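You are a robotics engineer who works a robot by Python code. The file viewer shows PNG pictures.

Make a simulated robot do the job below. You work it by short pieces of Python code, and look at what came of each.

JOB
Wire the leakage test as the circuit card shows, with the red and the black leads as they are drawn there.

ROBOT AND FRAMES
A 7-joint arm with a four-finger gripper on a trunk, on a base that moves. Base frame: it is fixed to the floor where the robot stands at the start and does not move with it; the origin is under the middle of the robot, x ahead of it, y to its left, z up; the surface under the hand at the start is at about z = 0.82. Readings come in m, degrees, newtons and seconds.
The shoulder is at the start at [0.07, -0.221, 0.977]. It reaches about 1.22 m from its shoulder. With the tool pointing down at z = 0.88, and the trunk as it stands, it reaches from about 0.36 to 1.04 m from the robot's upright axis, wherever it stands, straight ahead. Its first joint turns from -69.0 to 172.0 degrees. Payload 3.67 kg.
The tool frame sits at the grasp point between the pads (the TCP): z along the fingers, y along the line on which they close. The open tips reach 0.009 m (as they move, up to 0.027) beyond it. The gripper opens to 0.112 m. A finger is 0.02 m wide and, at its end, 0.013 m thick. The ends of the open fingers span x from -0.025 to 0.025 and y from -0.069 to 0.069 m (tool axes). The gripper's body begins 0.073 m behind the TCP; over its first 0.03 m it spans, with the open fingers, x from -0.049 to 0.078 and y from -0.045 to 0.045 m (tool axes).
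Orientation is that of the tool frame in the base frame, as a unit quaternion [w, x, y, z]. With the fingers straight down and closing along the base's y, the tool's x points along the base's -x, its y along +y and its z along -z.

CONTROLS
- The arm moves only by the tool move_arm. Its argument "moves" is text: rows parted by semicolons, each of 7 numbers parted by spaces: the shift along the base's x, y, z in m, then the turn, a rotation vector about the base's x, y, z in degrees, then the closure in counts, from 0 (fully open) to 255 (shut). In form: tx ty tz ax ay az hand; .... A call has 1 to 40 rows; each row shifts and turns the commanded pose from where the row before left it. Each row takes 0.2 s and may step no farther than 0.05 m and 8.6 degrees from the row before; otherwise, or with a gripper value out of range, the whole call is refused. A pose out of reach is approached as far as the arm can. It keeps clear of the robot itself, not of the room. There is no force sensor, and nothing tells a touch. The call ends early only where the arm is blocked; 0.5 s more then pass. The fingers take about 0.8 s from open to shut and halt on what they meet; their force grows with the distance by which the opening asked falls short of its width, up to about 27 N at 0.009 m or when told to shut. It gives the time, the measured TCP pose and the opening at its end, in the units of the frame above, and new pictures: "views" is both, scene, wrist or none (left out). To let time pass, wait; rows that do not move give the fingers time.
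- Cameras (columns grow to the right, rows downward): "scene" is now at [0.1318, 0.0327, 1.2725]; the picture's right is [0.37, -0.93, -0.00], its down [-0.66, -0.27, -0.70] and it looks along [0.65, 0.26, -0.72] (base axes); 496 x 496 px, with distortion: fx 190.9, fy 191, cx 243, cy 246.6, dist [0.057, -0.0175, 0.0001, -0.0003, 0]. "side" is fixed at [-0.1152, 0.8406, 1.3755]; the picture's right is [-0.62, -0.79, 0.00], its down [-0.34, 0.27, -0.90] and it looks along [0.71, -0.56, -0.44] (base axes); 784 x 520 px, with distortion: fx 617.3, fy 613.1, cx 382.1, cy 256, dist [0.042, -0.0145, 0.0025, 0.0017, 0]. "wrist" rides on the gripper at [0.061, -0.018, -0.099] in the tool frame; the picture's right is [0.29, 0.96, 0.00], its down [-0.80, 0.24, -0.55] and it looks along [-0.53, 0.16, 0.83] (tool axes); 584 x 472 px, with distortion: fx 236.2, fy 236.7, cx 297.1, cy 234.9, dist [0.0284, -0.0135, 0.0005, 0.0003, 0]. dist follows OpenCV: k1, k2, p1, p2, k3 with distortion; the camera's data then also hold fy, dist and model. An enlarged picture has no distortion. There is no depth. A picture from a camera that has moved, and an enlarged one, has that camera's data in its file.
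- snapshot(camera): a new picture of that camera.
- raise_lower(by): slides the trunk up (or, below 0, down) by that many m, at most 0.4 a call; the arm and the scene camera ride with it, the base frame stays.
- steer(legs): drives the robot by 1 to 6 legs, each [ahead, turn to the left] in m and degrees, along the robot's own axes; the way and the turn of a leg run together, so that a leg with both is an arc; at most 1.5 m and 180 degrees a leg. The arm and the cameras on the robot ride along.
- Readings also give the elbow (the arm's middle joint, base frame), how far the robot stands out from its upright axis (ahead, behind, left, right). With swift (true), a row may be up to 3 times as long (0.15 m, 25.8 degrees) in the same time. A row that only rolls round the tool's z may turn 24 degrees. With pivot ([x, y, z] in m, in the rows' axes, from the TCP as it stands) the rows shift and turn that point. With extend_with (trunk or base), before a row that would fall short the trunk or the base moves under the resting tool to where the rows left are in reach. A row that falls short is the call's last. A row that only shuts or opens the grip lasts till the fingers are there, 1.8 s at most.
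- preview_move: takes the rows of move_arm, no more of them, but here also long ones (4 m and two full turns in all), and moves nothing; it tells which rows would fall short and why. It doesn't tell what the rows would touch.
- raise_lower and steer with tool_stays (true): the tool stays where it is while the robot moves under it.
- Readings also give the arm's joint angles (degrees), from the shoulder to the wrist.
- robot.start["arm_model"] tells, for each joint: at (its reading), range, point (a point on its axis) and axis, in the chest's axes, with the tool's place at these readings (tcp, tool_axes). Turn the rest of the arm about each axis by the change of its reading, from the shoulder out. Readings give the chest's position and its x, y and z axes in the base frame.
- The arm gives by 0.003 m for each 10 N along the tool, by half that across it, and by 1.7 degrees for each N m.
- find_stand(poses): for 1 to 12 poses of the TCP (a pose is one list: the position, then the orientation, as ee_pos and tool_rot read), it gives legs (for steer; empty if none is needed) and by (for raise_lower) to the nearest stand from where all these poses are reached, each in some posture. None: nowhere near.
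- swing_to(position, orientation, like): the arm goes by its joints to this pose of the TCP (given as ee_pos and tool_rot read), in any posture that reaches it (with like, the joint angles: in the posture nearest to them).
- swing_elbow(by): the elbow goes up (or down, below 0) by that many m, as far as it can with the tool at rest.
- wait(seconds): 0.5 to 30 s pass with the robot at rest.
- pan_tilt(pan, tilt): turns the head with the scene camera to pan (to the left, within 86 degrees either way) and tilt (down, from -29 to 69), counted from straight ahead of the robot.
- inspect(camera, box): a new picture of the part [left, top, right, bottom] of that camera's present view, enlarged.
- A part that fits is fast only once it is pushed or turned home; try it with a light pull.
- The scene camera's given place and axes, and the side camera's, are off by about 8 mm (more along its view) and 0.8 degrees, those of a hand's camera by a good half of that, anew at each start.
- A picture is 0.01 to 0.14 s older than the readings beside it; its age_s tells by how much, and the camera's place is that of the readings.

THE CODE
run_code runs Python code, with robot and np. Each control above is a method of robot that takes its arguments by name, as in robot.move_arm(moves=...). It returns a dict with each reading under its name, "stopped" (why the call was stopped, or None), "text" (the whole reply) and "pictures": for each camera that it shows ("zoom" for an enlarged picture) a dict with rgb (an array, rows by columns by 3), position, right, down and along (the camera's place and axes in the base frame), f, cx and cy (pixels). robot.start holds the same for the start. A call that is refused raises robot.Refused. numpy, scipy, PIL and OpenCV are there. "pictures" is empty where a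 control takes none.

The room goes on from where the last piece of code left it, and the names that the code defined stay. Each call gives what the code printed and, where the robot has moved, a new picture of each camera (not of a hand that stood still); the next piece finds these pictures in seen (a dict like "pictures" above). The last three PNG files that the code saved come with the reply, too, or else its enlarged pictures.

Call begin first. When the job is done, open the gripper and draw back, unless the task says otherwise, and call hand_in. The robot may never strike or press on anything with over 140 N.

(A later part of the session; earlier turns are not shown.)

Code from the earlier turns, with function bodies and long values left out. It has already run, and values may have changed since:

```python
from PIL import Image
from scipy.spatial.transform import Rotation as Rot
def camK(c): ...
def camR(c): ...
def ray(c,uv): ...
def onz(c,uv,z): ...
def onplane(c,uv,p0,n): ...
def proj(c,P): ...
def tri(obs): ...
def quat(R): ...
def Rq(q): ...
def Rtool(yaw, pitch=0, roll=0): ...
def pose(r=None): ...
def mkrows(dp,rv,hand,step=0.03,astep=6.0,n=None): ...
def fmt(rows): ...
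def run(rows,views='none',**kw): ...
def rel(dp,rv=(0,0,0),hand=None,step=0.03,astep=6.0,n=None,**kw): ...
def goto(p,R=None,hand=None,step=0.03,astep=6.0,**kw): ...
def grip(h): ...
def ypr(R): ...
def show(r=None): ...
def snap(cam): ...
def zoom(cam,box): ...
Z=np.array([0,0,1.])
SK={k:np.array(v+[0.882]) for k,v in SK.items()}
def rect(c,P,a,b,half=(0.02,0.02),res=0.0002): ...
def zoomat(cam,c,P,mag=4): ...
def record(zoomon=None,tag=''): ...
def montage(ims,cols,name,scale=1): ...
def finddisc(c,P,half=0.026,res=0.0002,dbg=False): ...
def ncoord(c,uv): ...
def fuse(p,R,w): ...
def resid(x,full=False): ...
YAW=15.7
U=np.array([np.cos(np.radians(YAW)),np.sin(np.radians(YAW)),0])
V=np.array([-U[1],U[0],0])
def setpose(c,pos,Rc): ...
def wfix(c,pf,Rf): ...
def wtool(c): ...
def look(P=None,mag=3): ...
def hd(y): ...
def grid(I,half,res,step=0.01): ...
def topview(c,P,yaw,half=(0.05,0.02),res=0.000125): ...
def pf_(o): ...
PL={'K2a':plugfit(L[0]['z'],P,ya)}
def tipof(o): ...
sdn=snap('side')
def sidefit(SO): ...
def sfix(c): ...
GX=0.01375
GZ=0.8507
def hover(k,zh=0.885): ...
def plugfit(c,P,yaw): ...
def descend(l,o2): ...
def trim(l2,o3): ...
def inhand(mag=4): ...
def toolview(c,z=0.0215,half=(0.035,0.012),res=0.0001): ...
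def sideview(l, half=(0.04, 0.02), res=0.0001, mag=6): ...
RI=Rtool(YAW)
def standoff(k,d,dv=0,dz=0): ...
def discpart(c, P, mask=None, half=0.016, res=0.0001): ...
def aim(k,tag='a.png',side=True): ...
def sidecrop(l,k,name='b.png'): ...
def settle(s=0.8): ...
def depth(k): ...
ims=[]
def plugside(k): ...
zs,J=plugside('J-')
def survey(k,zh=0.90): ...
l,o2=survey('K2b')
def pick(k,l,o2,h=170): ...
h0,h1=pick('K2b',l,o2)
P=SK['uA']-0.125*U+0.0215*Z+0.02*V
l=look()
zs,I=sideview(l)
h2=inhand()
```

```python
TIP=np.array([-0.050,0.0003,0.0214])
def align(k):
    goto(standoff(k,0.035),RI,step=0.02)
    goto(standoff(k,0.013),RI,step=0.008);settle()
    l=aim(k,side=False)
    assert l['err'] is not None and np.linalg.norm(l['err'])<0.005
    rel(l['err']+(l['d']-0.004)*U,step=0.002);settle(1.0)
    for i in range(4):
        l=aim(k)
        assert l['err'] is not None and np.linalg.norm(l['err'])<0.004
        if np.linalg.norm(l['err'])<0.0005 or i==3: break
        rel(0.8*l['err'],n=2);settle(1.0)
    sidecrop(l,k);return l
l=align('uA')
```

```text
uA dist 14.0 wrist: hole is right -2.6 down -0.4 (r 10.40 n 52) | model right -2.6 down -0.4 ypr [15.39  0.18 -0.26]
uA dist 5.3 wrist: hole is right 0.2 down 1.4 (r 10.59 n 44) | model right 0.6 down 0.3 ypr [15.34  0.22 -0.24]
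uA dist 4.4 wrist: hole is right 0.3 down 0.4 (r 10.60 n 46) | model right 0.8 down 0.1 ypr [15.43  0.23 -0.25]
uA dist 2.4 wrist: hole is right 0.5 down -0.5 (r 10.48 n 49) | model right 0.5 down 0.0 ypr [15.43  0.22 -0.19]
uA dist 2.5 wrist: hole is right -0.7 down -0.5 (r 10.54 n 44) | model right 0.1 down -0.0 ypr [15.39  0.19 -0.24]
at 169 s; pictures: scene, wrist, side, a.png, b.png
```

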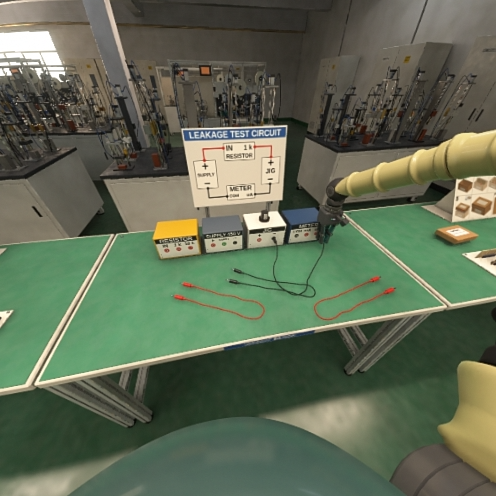

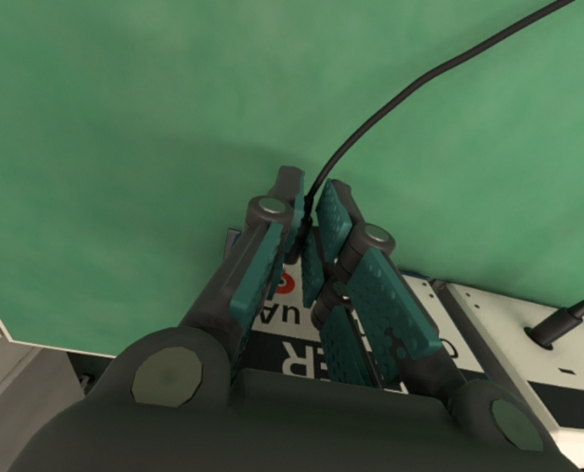

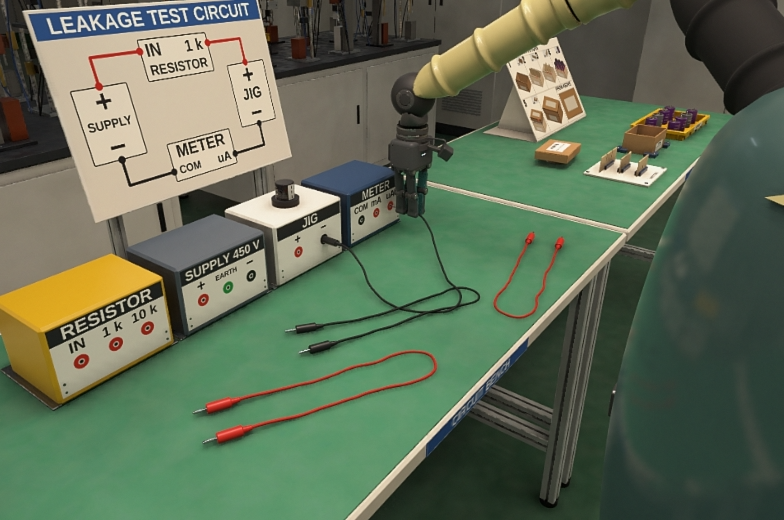

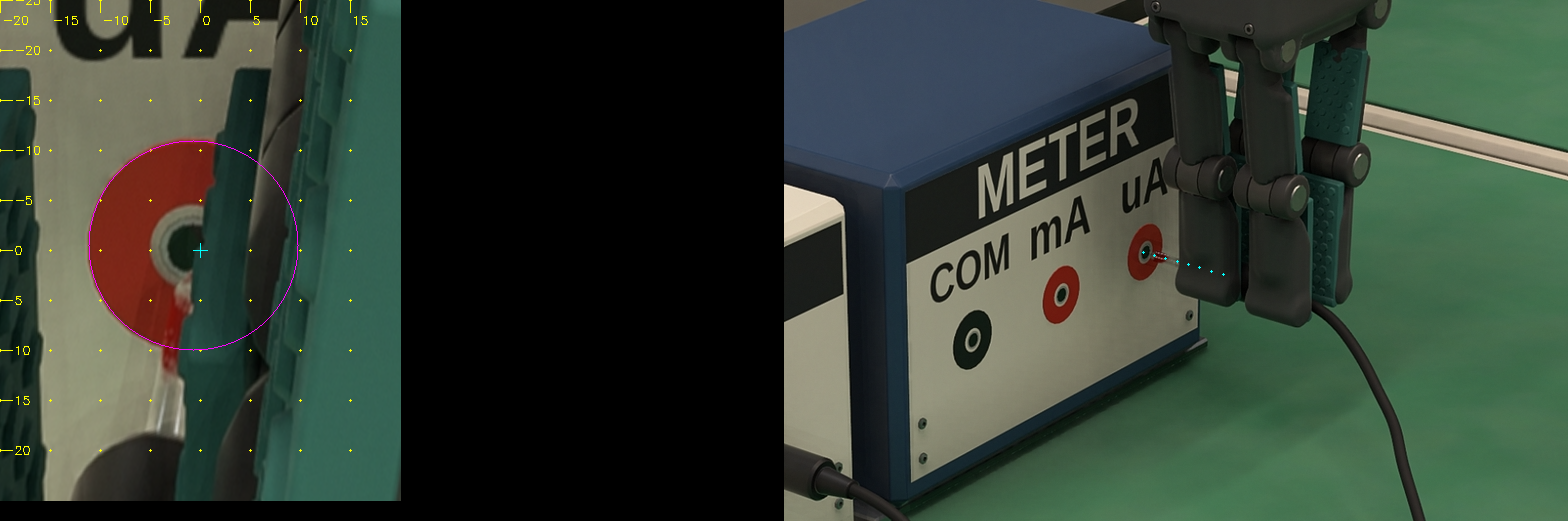

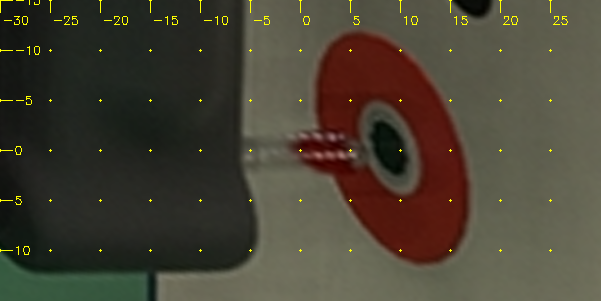

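```python
def enter(k,corr=np.zeros(3),d=0.008):
    hA=inhand()
    run(mkrows(0.002*U+corr,np.zeros(3),255,n=2)+mkrows((d-0.002)*U,np.zeros(3),255,step=0.001));settle()
    l=aim(k);show();montage([toolview(hA),toolview(inhand())],1,'b.png');return l
l=enter('uA',0.0004*V)
```

```text
uA dist -4.9 wrist: hole is right 0.0 down 0.8 (r 10.60 n 40) | model right 0.2 down 0.5 ypr [15.29  0.15 -0.28]
t 172.2 p [0.8131 0.056  0.8983] ypr [15.29  0.18 -0.37] gap 0.0132 q [130.6, 40.5, 18.6, 85.7, -50.5, -56.8, 11.6] elb [0.4287, -0.0984, 1.3619] chest [-0.0843, 0.3399, 1.1242]
at 172 s; pictures: scene, wrist, side, a.png, b.png
```

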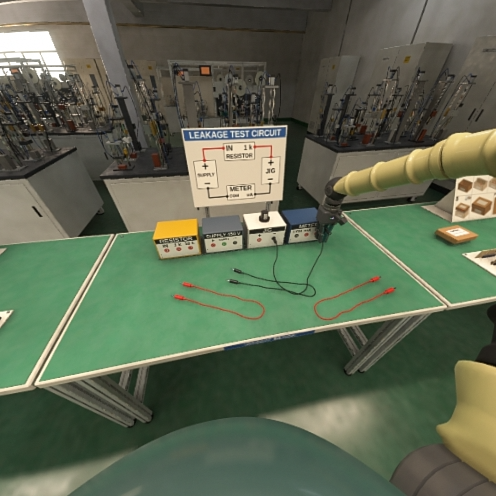

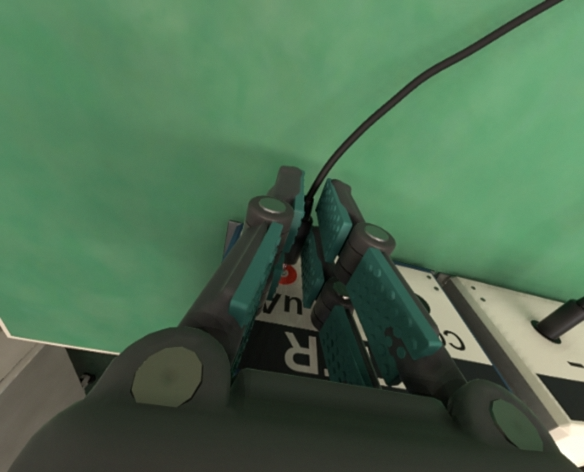

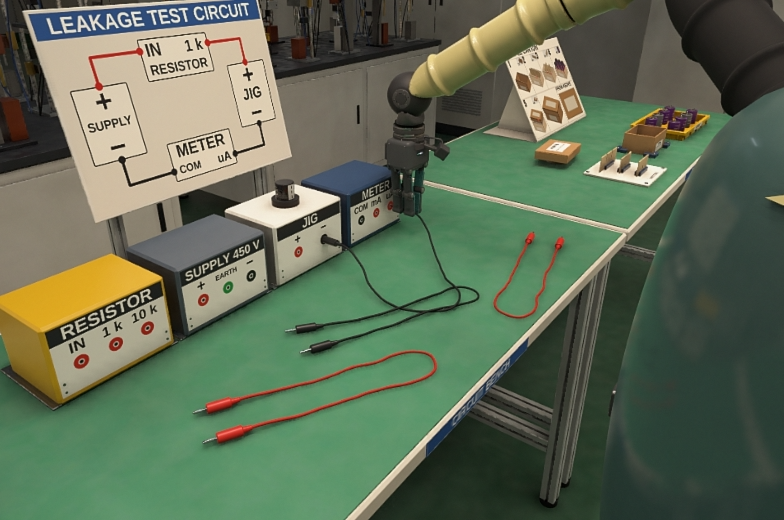

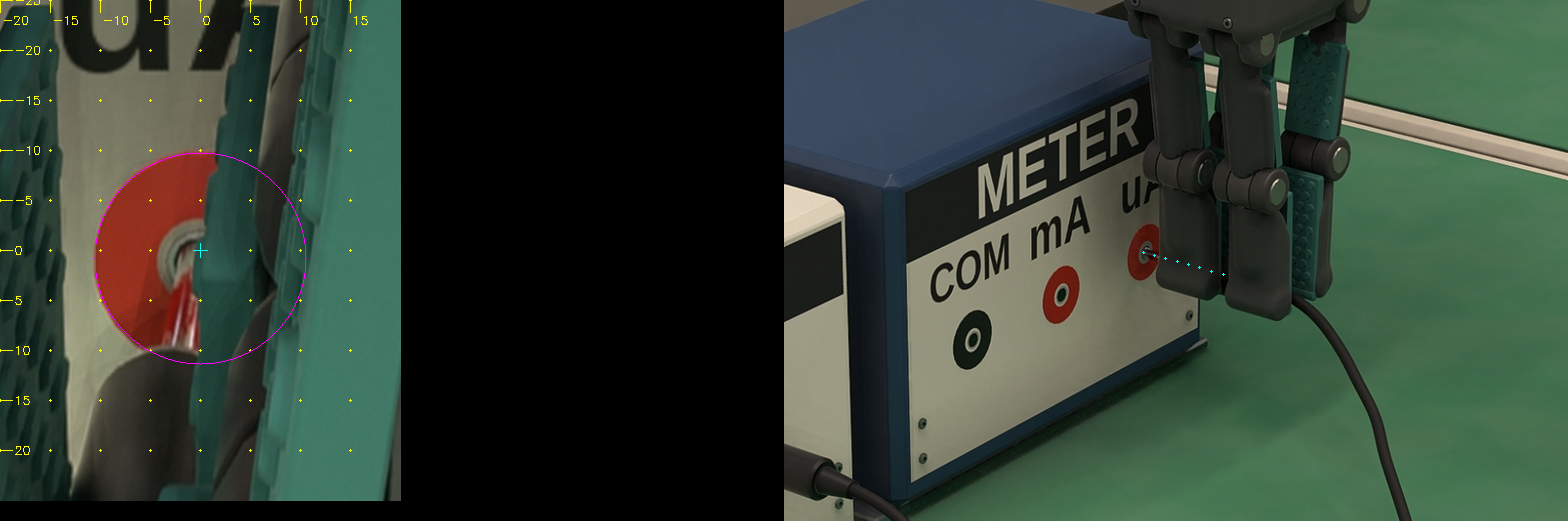

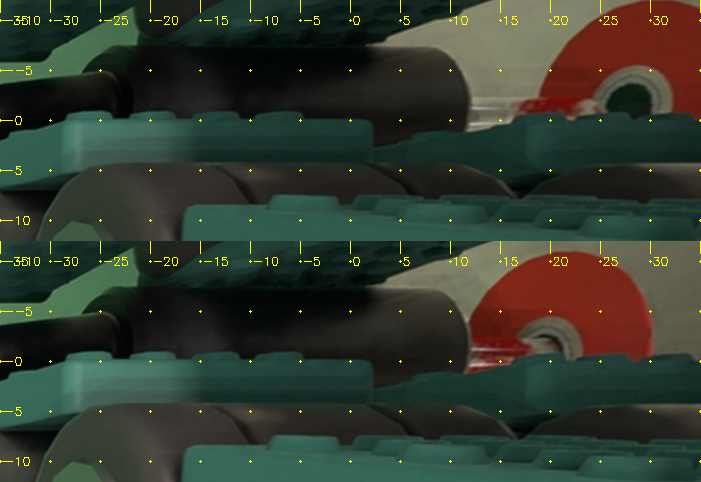

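```python
def home(k,d0):
    ims=[];cur=d0
    for tgt in (0.012,0.0185,0.0205,0.0225,0.016):
        rel((tgt-cur)*U,step=0.001);cur=tgt;settle(0.5);print('cmd %.1f'%(tgt*1e3),end=' ');depth(k);ims.append(toolview(inhand()))
    montage(ims[1:],2,'b.png');return cur
cur=home('uA',0.005)
```

```text
cmd 12.0 depth 11.1  hole right -0.1 down 0.9 ypr [15.47 -0.29  0.  ] gap 0.0132 q [129.6, 40.1, 19.3, 84.1, -49.6, -57.8, 10.5]
cmd 18.5 depth 17.1  hole right 0.3 down -0.3 ypr [15.66 -0.32  0.  ] gap 0.0132 q [129.1, 39.9, 19.6, 83.2, -49.2, -58.1, 9.9]
cmd 20.5 depth 18.3  hole right 1.1 down -0.0 ypr [15.51 -0.35  0.05] gap 0.0132 q [128.9, 39.7, 19.7, 82.9, -49.1, -58.1, 9.9]
cmd 22.5 depth 18.0  hole right 0.7 down -0.6 ypr [15.51 -0.49 -0.06] gap 0.0132 q [128.8, 39.6, 19.7, 82.7, -49.0, -58.3, 9.9]
cmd 16.0 depth 17.8  hole right 1.2 down -0.6 ypr [15.56 -0.04  0.03] gap 0.0132 q [129.3, 39.8, 19.4, 83.4, -49.3, -57.6, 10.0]
at 181 s; pictures: scene, wrist, side, b.png
```

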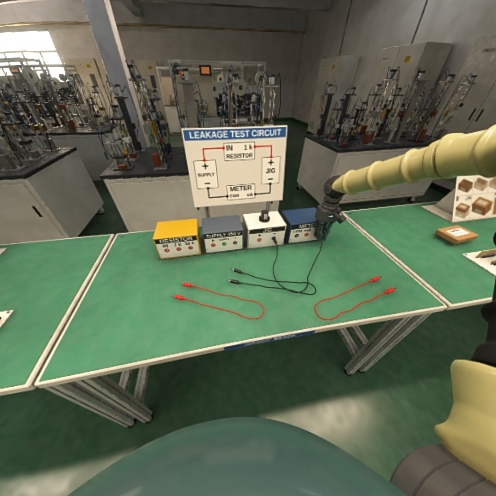

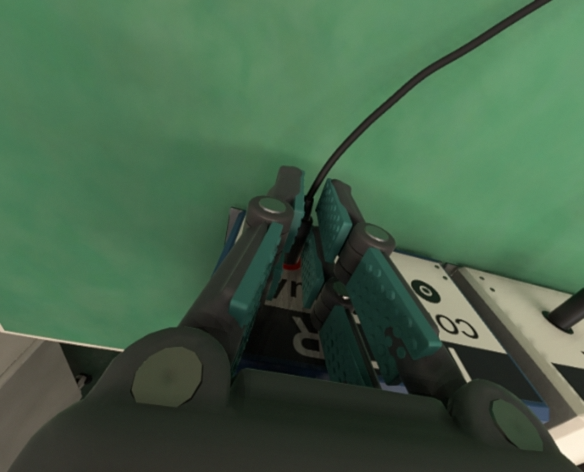

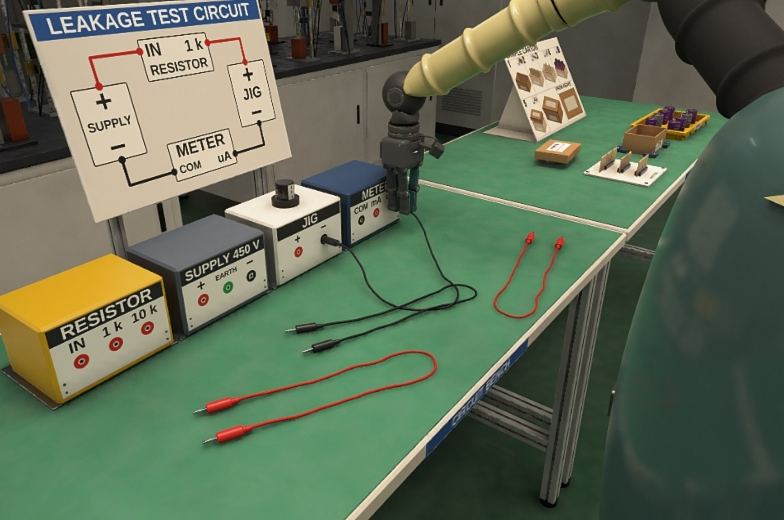

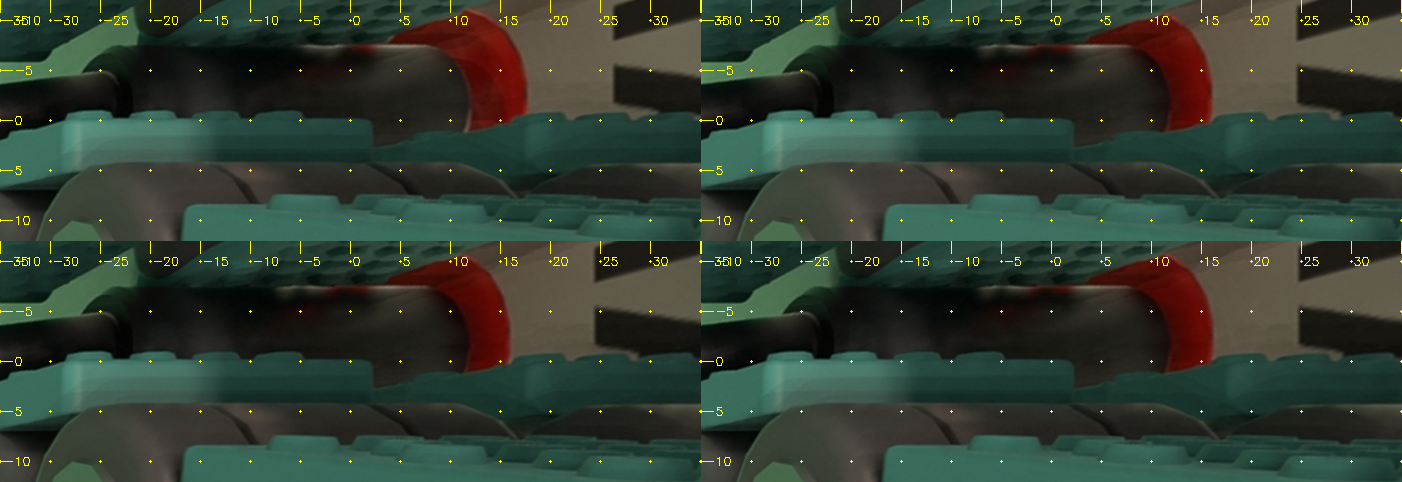

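```python
def letgo(k,cur):
    rel((0.021-cur)*U,step=0.001);rel(-0.0025*U,step=0.001);settle(0.5)
    run([[0,0,0,0,0,0,215],[0,0,0,0,0,0,185]]);settle(0.5)
    rel(0.02*Z-0.003*U,step=0.005);rel(0.035*Z-0.02*U,step=0.015);settle(0.5)
    l=look(SK[k]-0.015*U,4)
    T=topview(l['z'],SK[k],YAW,(0.05,0.018))
    zs,J=plugside(k);montage([T,J],2,'c.png')
letgo('uA',cur)
goto([0.66,0.33,0.97],Rtool(50))
l,o2=survey('K1a')
```

```text
K1a c [0.6188 0.4272 0.829 ] yaw 69.4 len 32.5 dia 13.5 tip 33.5 moved [-0.0018  0.0011  0.    ]
t 195.2 p [0.624  0.4298 0.8983] ypr [68.81  0.35 -0.1 ] gap 0.0459 q [128.4, 20.5, 37.5, 107.0, -57.5, -50.1, 1.7] elb [0.4651, 0.0779, 1.411] chest [-0.0858, 0.3409, 1.1261]
at 195 s; pictures: scene, wrist, side, c.png, a.png
```

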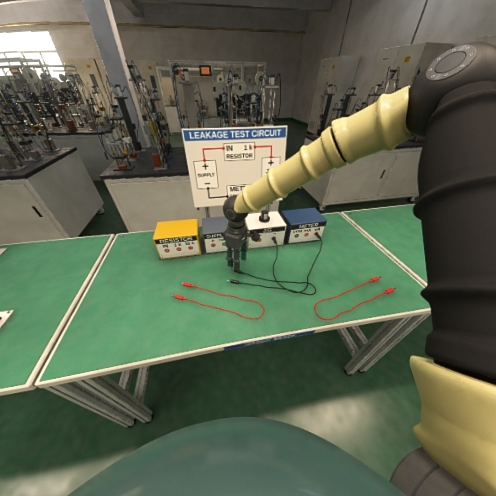

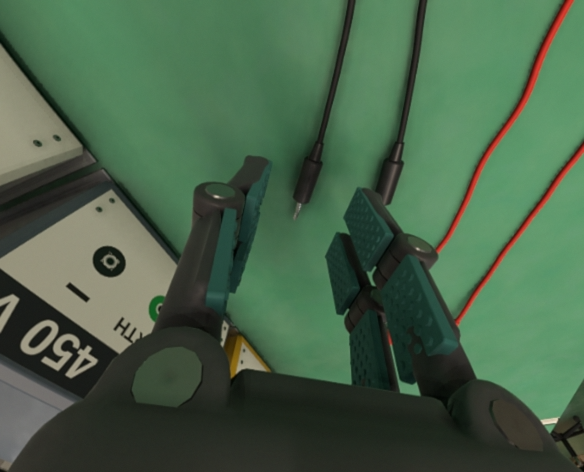

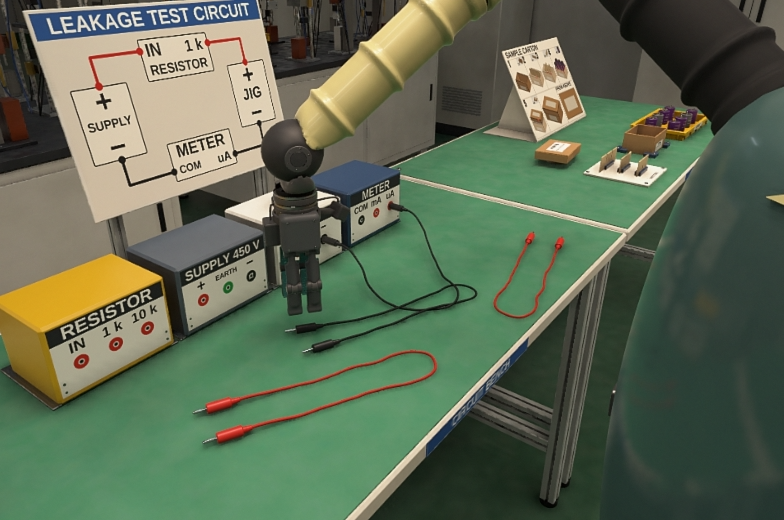

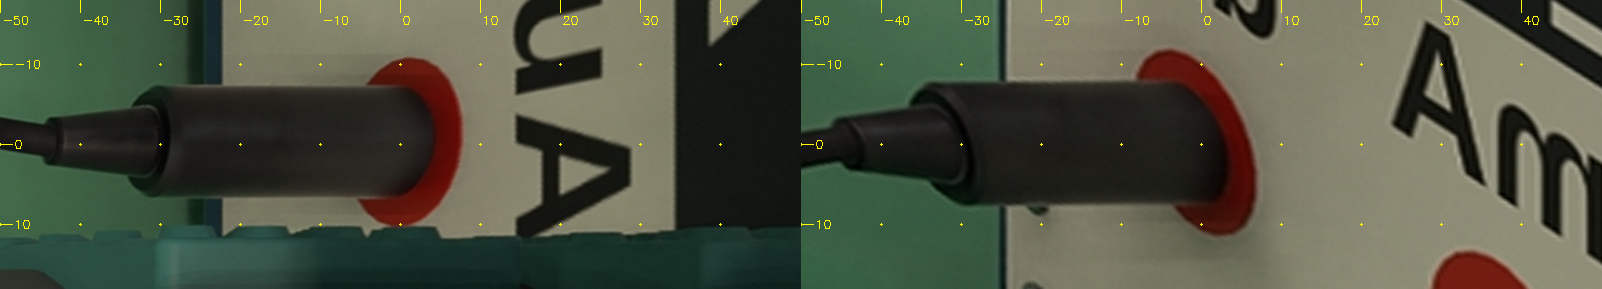

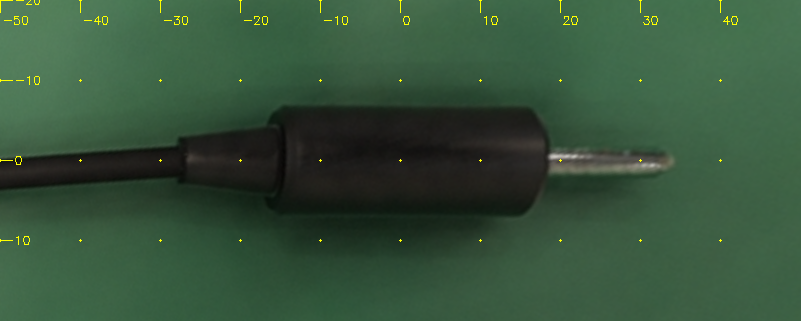

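```python
GZ=0.8512
h0,h1=pick('K1a',l,o2,178)
goto([0.635,0.38,0.93],Rtool(58),step=0.015)
goto(SK['COM']-0.14*U+0.06*Z+0.02*V,Rtool(45),step=0.02)
goto(SK['COM']-0.115*U+0.03*Z,Rtool(45),step=0.015);settle();show()
l=look();zs,I=sideview(l);h2=inhand()
montage([I,np.vstack([toolview(h0),toolview(h2)])],2,'a.png')
```

```text
hover in tool [-0.0144  0.0001  0.0407] z 0.8697804165811406
down in tool [-0.0131 -0.0017  0.0221] z 0.8511360217664194 dyaw 0.1725535825031841
t 201.3 p [0.6127 0.413  0.8506] ypr [69.22  0.22  0.12] gap 0.0134 q [126.1, 20.3, 34.8, 108.9, -61.1, -45.7, 3.5] elb [0.4792, 0.0811, 1.3932] chest [-0.0858, 0.341, 1.1265]
t 209.3 p [0.7178 0.1311 0.9044] ypr [45.28  0.3   0.12] gap 0.0134 q [136.3, 42.1, 20.8, 102.5, -58.9, -54.4, -2.3] elb [0.4016, -0.1213, 1.3886] chest [-0.0854, 0.3409, 1.1262]
at 209 s; pictures: scene, wrist, side, a.png
```

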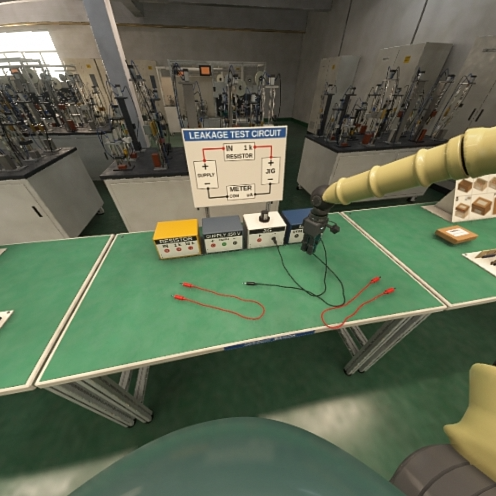

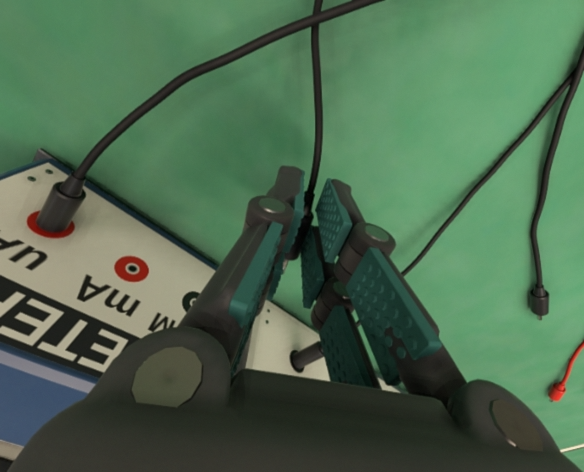

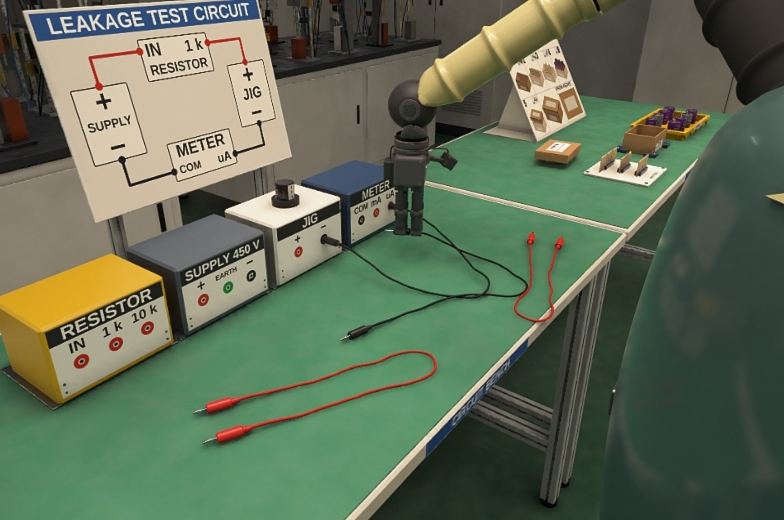

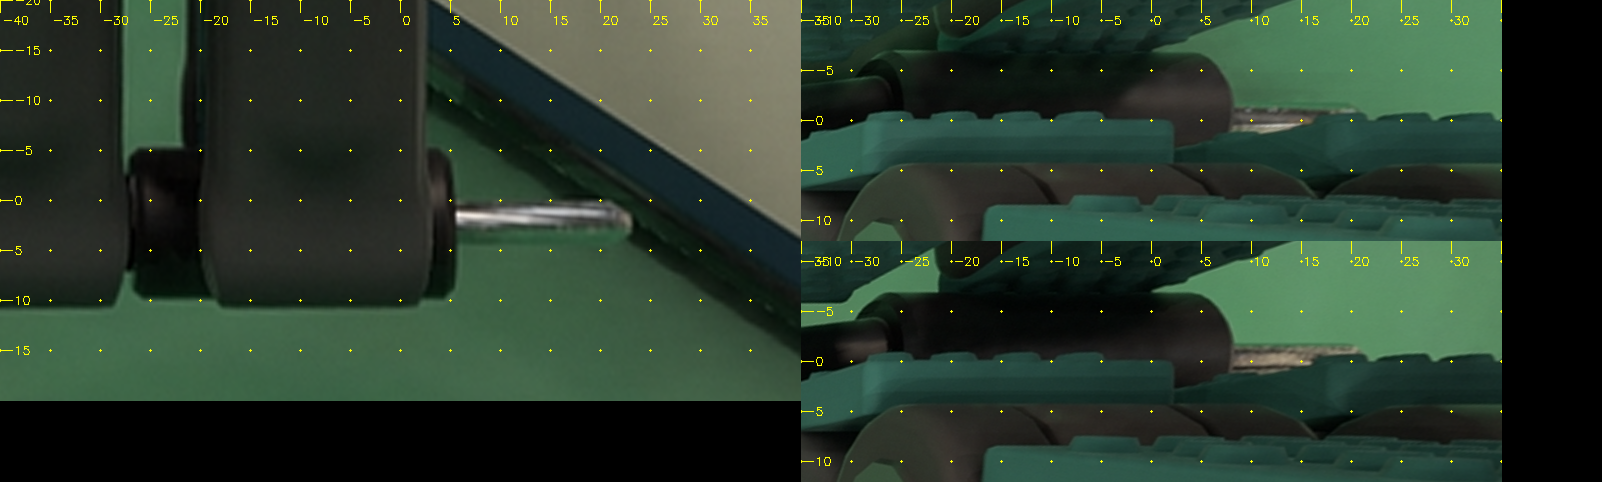

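```python
TIP=np.array([-0.0485,0.0003,0.0239])
def align(k):
    goto(standoff(k,0.035),RI,step=0.02)
    goto(standoff(k,0.013),RI,step=0.008);settle()
    l=aim(k,side=False)
    def est(l):
        m=SK[k]-(l['p']+l['R']@TIP)
        return (l['err']@V)*V+0.5*(l['err'][2]+m[2])*Z
    assert l['err'] is not None and np.linalg.norm(l['err'])<0.005
    rv=Rot.from_matrix(RI@l['R'].T).as_rotvec(degrees=True)
    rel(est(l)+(l['d']-0.0045)*U,step=0.002);settle(1.0)
    for i in range(4):
        l=aim(k)
        assert l['err'] is not None and np.linalg.norm(l['err'])<0.004
        l['e']=est(l)
        if np.linalg.norm(l['e'])<0.0006 or i==3: break
        rel(0.7*l['e'],n=2);settle(1.0)
    sidecrop(l,k);return l
l=align('COM')
```

```text
COM dist 13.4 wrist: hole is right 1.3 down -0.1 (r 10.55 n 46) | model right 1.8 down 0.4 ypr [15.73 -0.08 -0.07]
COM dist 4.4 wrist: hole is right -1.3 down 0.8 (r 10.53 n 48) | model right -0.9 down 1.6 ypr [15.69 -0.12 -0.09]
COM dist 6.0 wrist: hole is right -1.1 down 1.6 (r 10.63 n 43) | model right -0.2 down 0.5 ypr [15.7  -0.11 -0.03]
COM dist 4.8 wrist: hole is right 0.6 down -0.1 (r 10.55 n 47) | model right 0.5 down 0.1 ypr [15.68 -0.12 -0.05]
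at 219 s; pictures: scene, wrist, side, a.png, b.png
```

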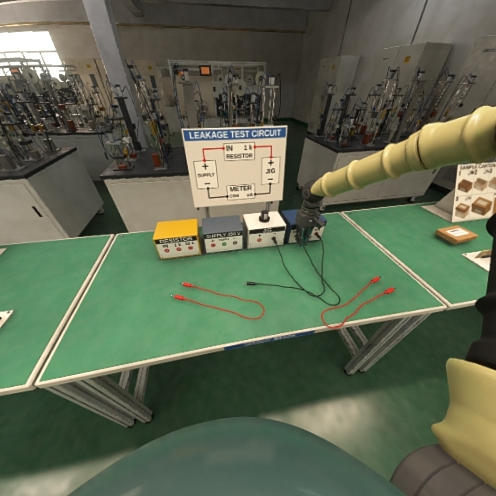

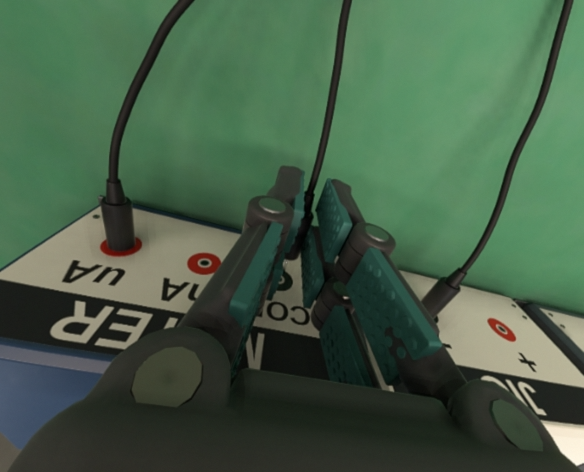

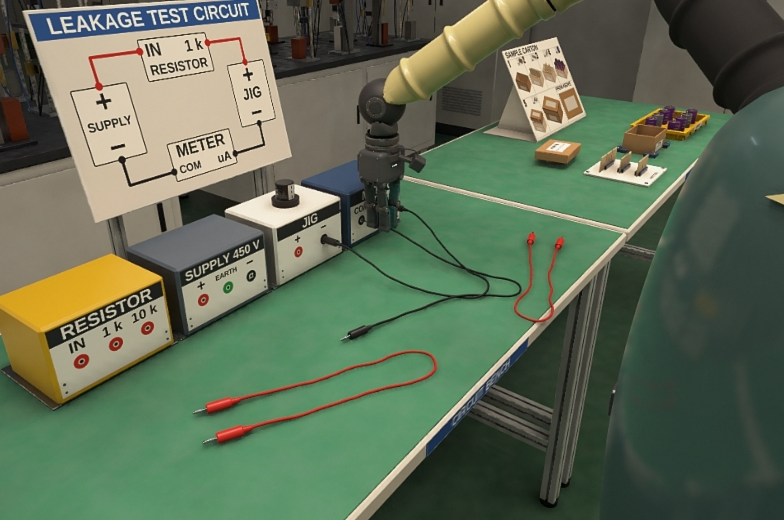

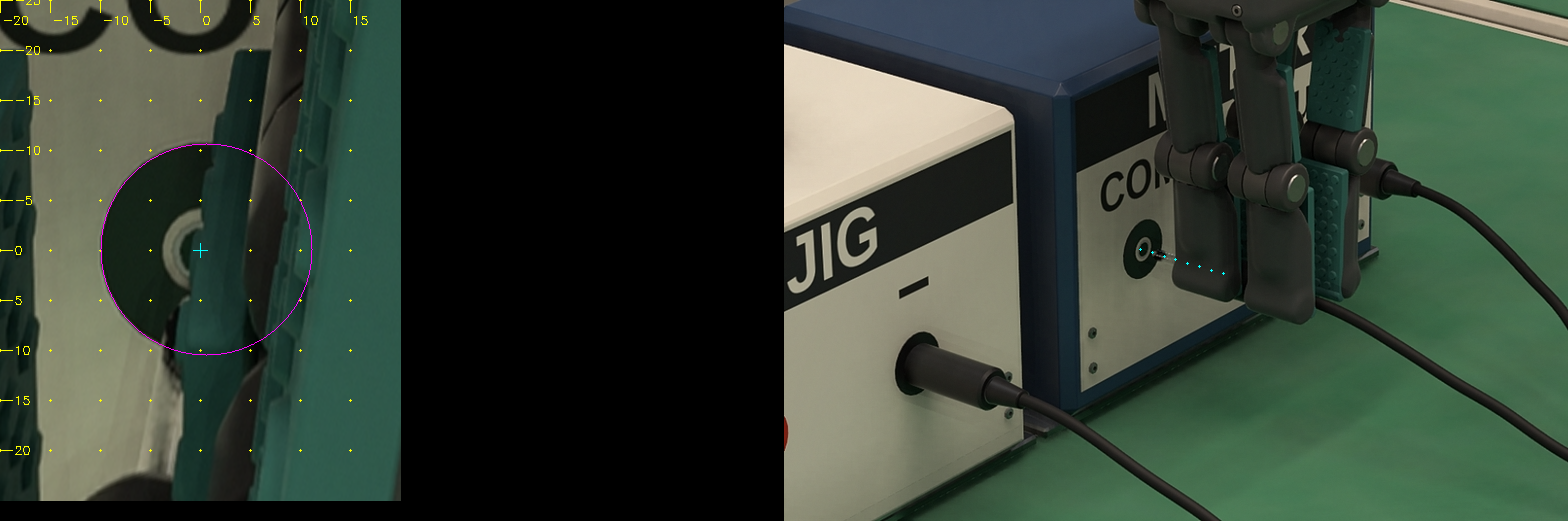

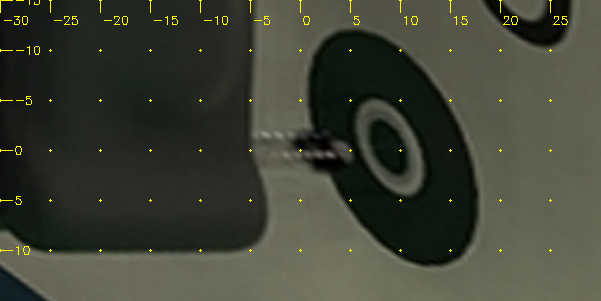

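```python
l=enter('COM',0.5*l['e'],0.0095)
```

```text
COM dist -5.4 wrist: hole is right 0.2 down 0.1 (r 10.62 n 44) | model right 0.8 down 0.5 ypr [15.61 -0.25 -0.1 ]
t 222.5 p [0.7886 0.1532 0.9014] ypr [15.63 -0.24 -0.08] gap 0.0134 q [130.5, 35.0, 21.4, 90.8, -50.1, -54.8, 19.9] elb [0.4414, -0.0564, 1.3821] chest [-0.0839, 0.3408, 1.1253]
at 222 s; pictures: scene, wrist, side, a.png, b.png
```

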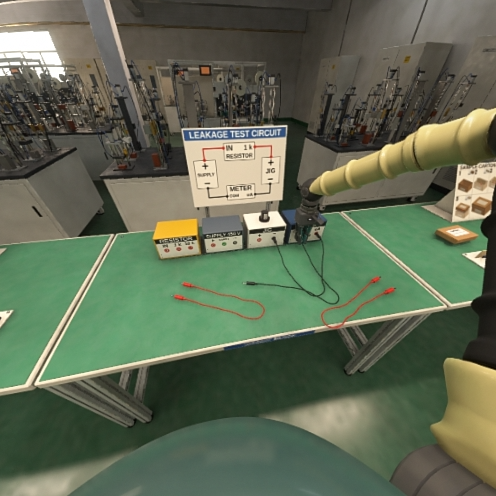

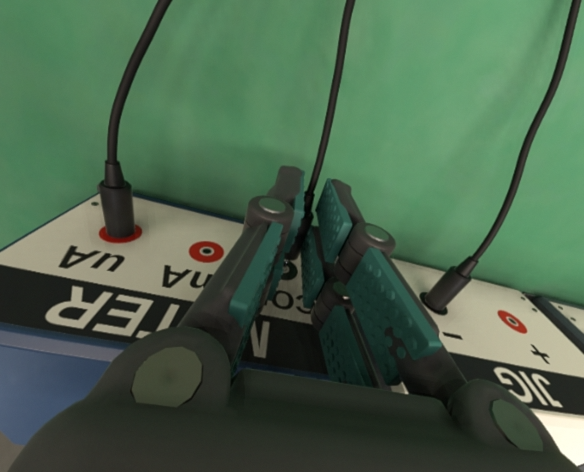

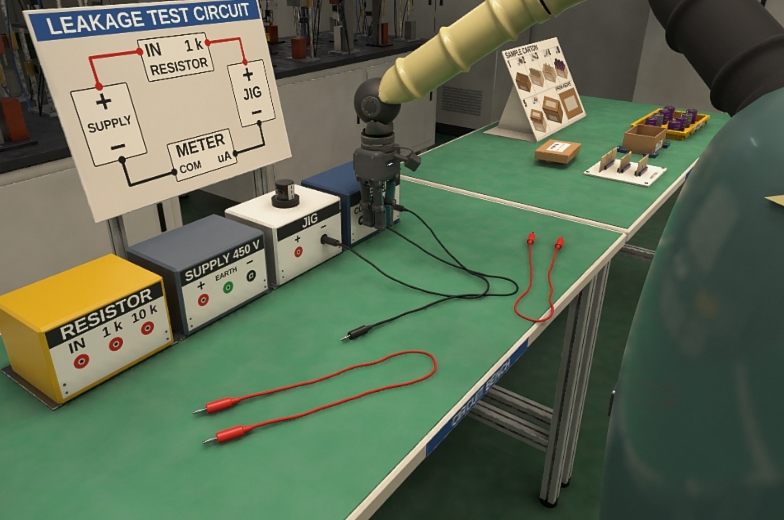

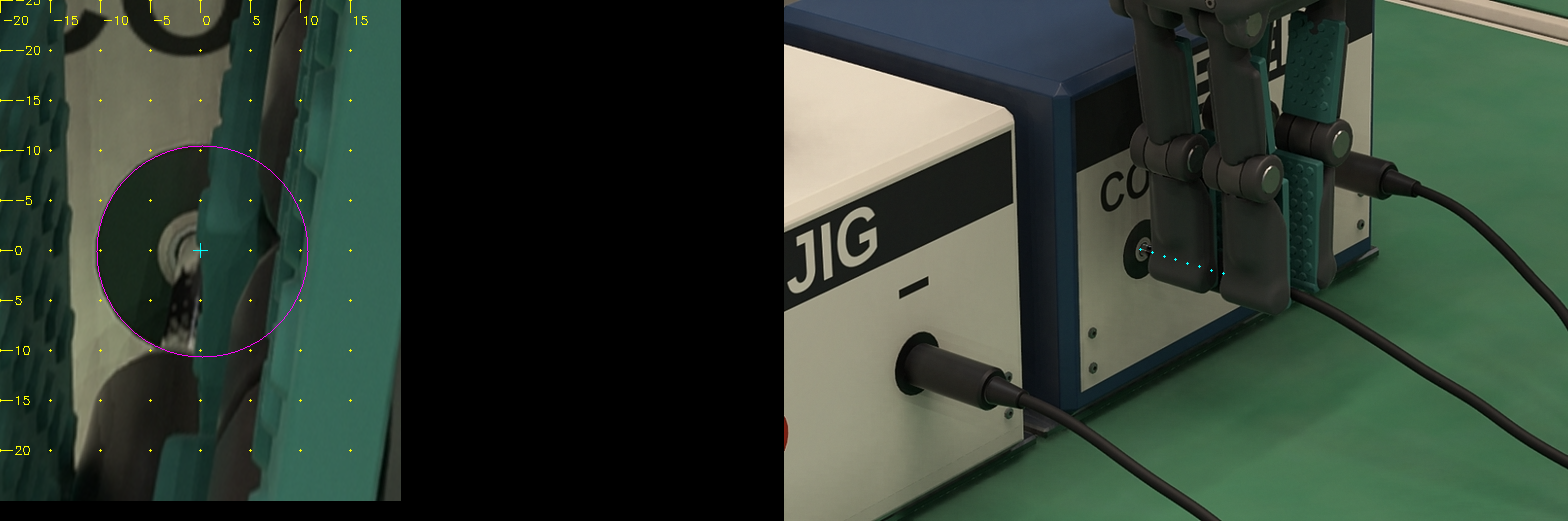

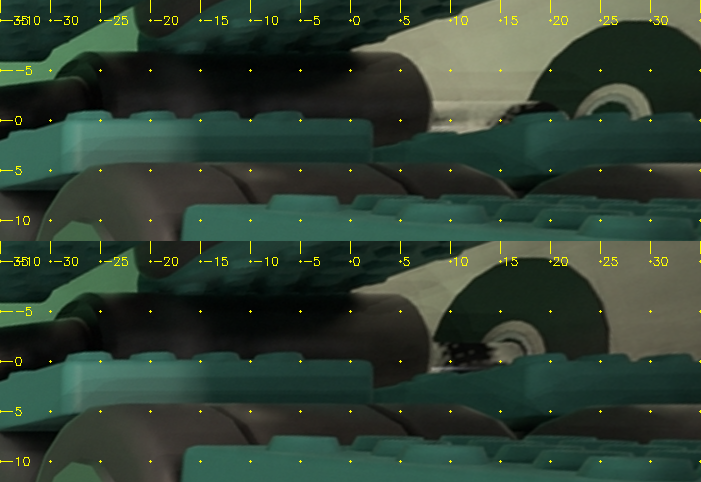

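```python
cur=home('COM',0.0052)
```

```text
cmd 12.0 depth 10.7  hole right 0.2 down -0.2 ypr [15.62 -0.32 -0.2 ] gap 0.0134 q [130.0, 34.6, 21.6, 89.9, -49.7, -55.1, 19.4]
cmd 18.5 depth 14.4  hole right 0.9 down 0.1 ypr [15.54 -0.5  -0.14] gap 0.0134 q [129.5, 34.3, 21.8, 89.0, -49.3, -55.6, 19.0]
cmd 20.5 depth 16.2  hole right -0.1 down 0.5 ypr [15.95 -0.44  0.01] gap 0.0134 q [129.3, 34.5, 22.0, 88.6, -49.1, -55.7, 18.3]
cmd 22.5 depth 16.8  hole right 1.1 down -0.9 ypr [15.81 -0.45 -0.02] gap 0.0134 q [129.1, 34.2, 22.1, 88.2, -48.9, -55.8, 18.4]
cmd 16.0 depth 17.2  hole right 1.2 down 0.6 ypr [16.03  0.27  0.22] gap 0.0134 q [129.6, 34.6, 21.8, 89.1, -49.3, -54.6, 18.5]
at 232 s; pictures: scene, wrist, side, b.png
```

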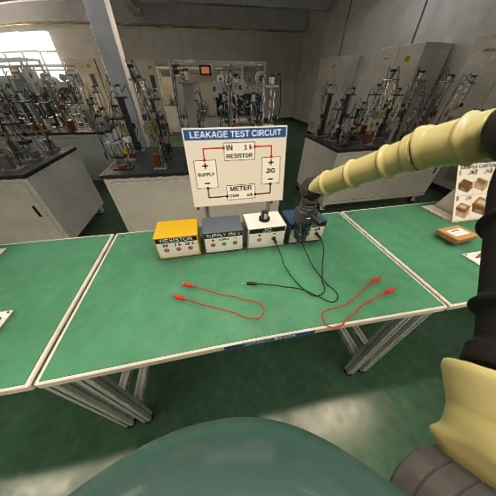

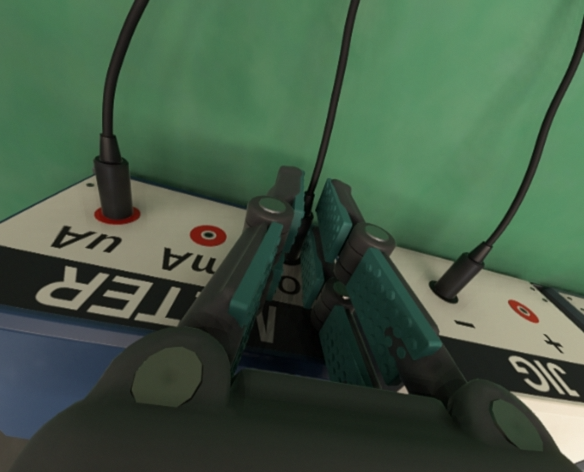

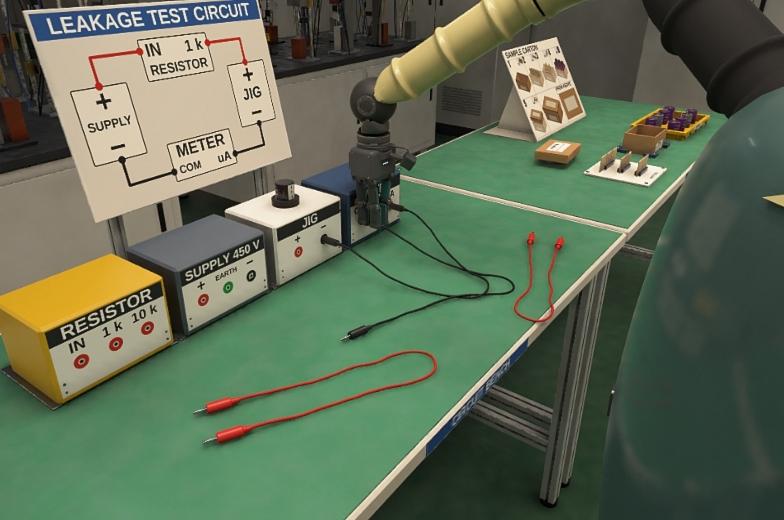

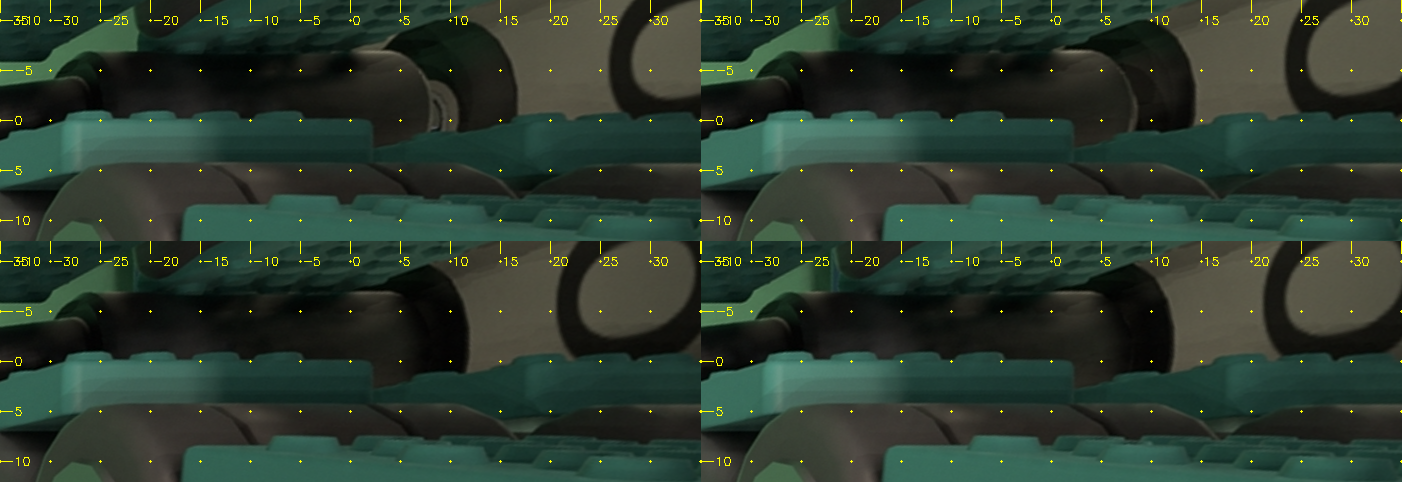

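```python
ims=[]
for tgt in (0.023,0.025,0.0205):
    rel((tgt-cur)*U,step=0.001);cur=tgt;settle(0.5);print('cmd %.1f'%(tgt*1e3),end=' ');depth('COM');ims.append(toolview(inhand()))
montage(ims,2,'b.png')
def letgo2(k):
    run([[0,0,0,0,0,0,215],[0,0,0,0,0,0,185]]);settle(0.5)
    rel(0.02*Z-0.003*U,step=0.005);rel(0.035*Z-0.02*U,step=0.015);settle(0.5)
    l=look(SK[k]-0.015*U,4)
    T=topview(l['z'],SK[k],YAW,(0.05,0.018))
    zs,J=plugside(k);montage([T,J],2,'c.png')
letgo2('COM')
print(onz(sfix(sdn),(359,332),0.829),onz(sfix(sdn),(341,340),0.829))
```

```text
cmd 23.0 depth 17.5  hole right 1.2 down -0.3 ypr [15.7  -0.61 -0.04] gap 0.0134 q [129.0, 34.0, 21.9, 88.1, -48.6, -55.9, 18.2]
cmd 25.0 depth 18.1  hole right 1.6 down -0.4 ypr [15.8  -0.82 -0.04] gap 0.0134 q [128.9, 34.0, 22.0, 87.9, -48.4, -56.1, 18.0]
cmd 20.5 depth 17.3  hole right 0.6 down 0.3 ypr [15.91 -0.29  0.05] gap 0.0134 q [129.3, 34.2, 21.7, 88.5, -48.7, -55.3, 18.2]
[0.5553 0.3698 0.829 ] [0.5542 0.4049 0.829 ]
at 241 s; pictures: scene, wrist, side, b.png, c.png
```

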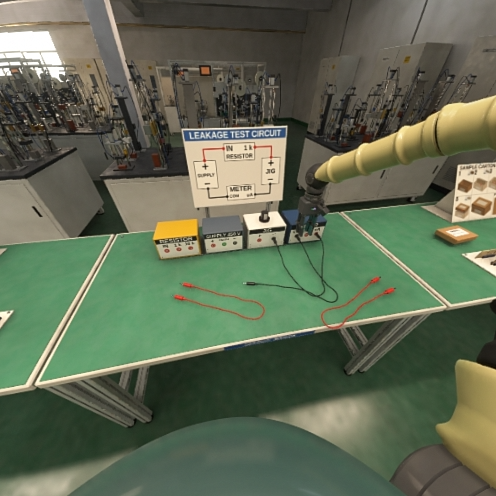

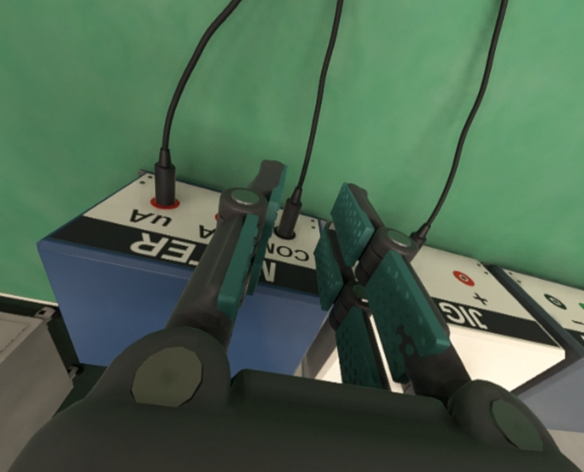

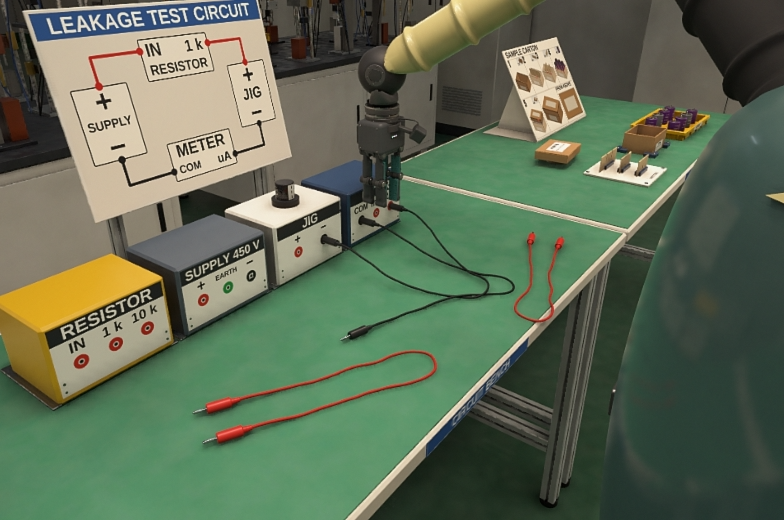

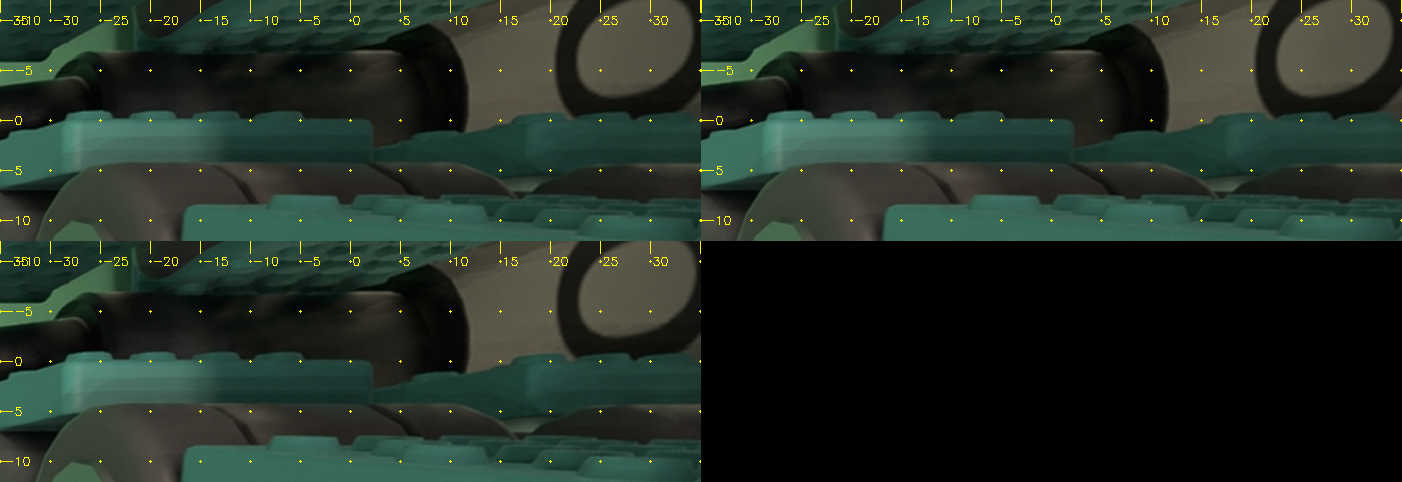

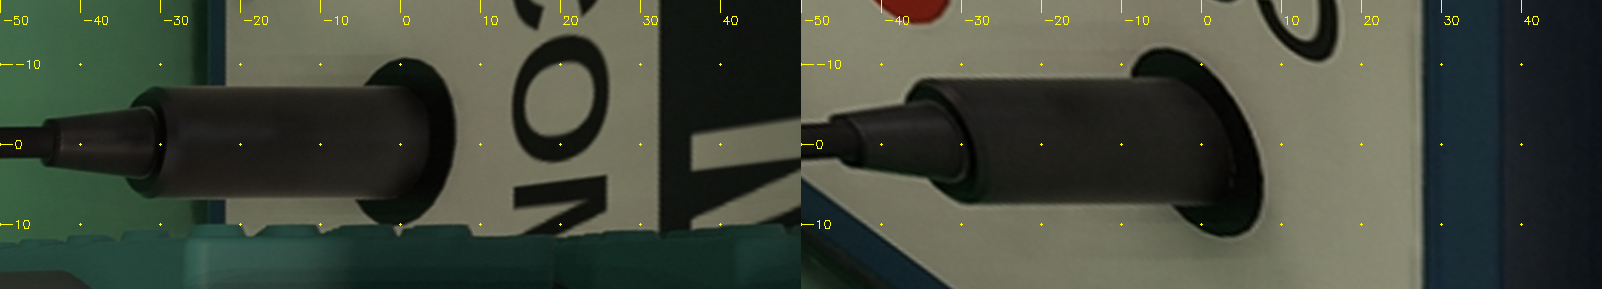

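```python
PL['K1b']={'c':np.array([0.556,0.371,0.829]),'yaw':90.}
goto([0.66,0.26,0.97],Rtool(50))
l,o2=survey('K1b')
```

```text
K1b c [0.5577 0.3686 0.829 ] yaw 91.4 len 32.5 dia 13.5 tip 33.5 moved [ 0.0017 -0.0024  0.    ]
t 246.4 p [0.5571 0.374  0.8998] ypr [89.68 -0.    0.  ] gap 0.0461 q [132.0, 27.2, 36.6, 118.9, -64.9, -49.5, -12.2] elb [0.4443, 0.0161, 1.4241] chest [-0.0847, 0.3413, 1.127]
at 246 s; pictures: scene, wrist, side, a.png
```

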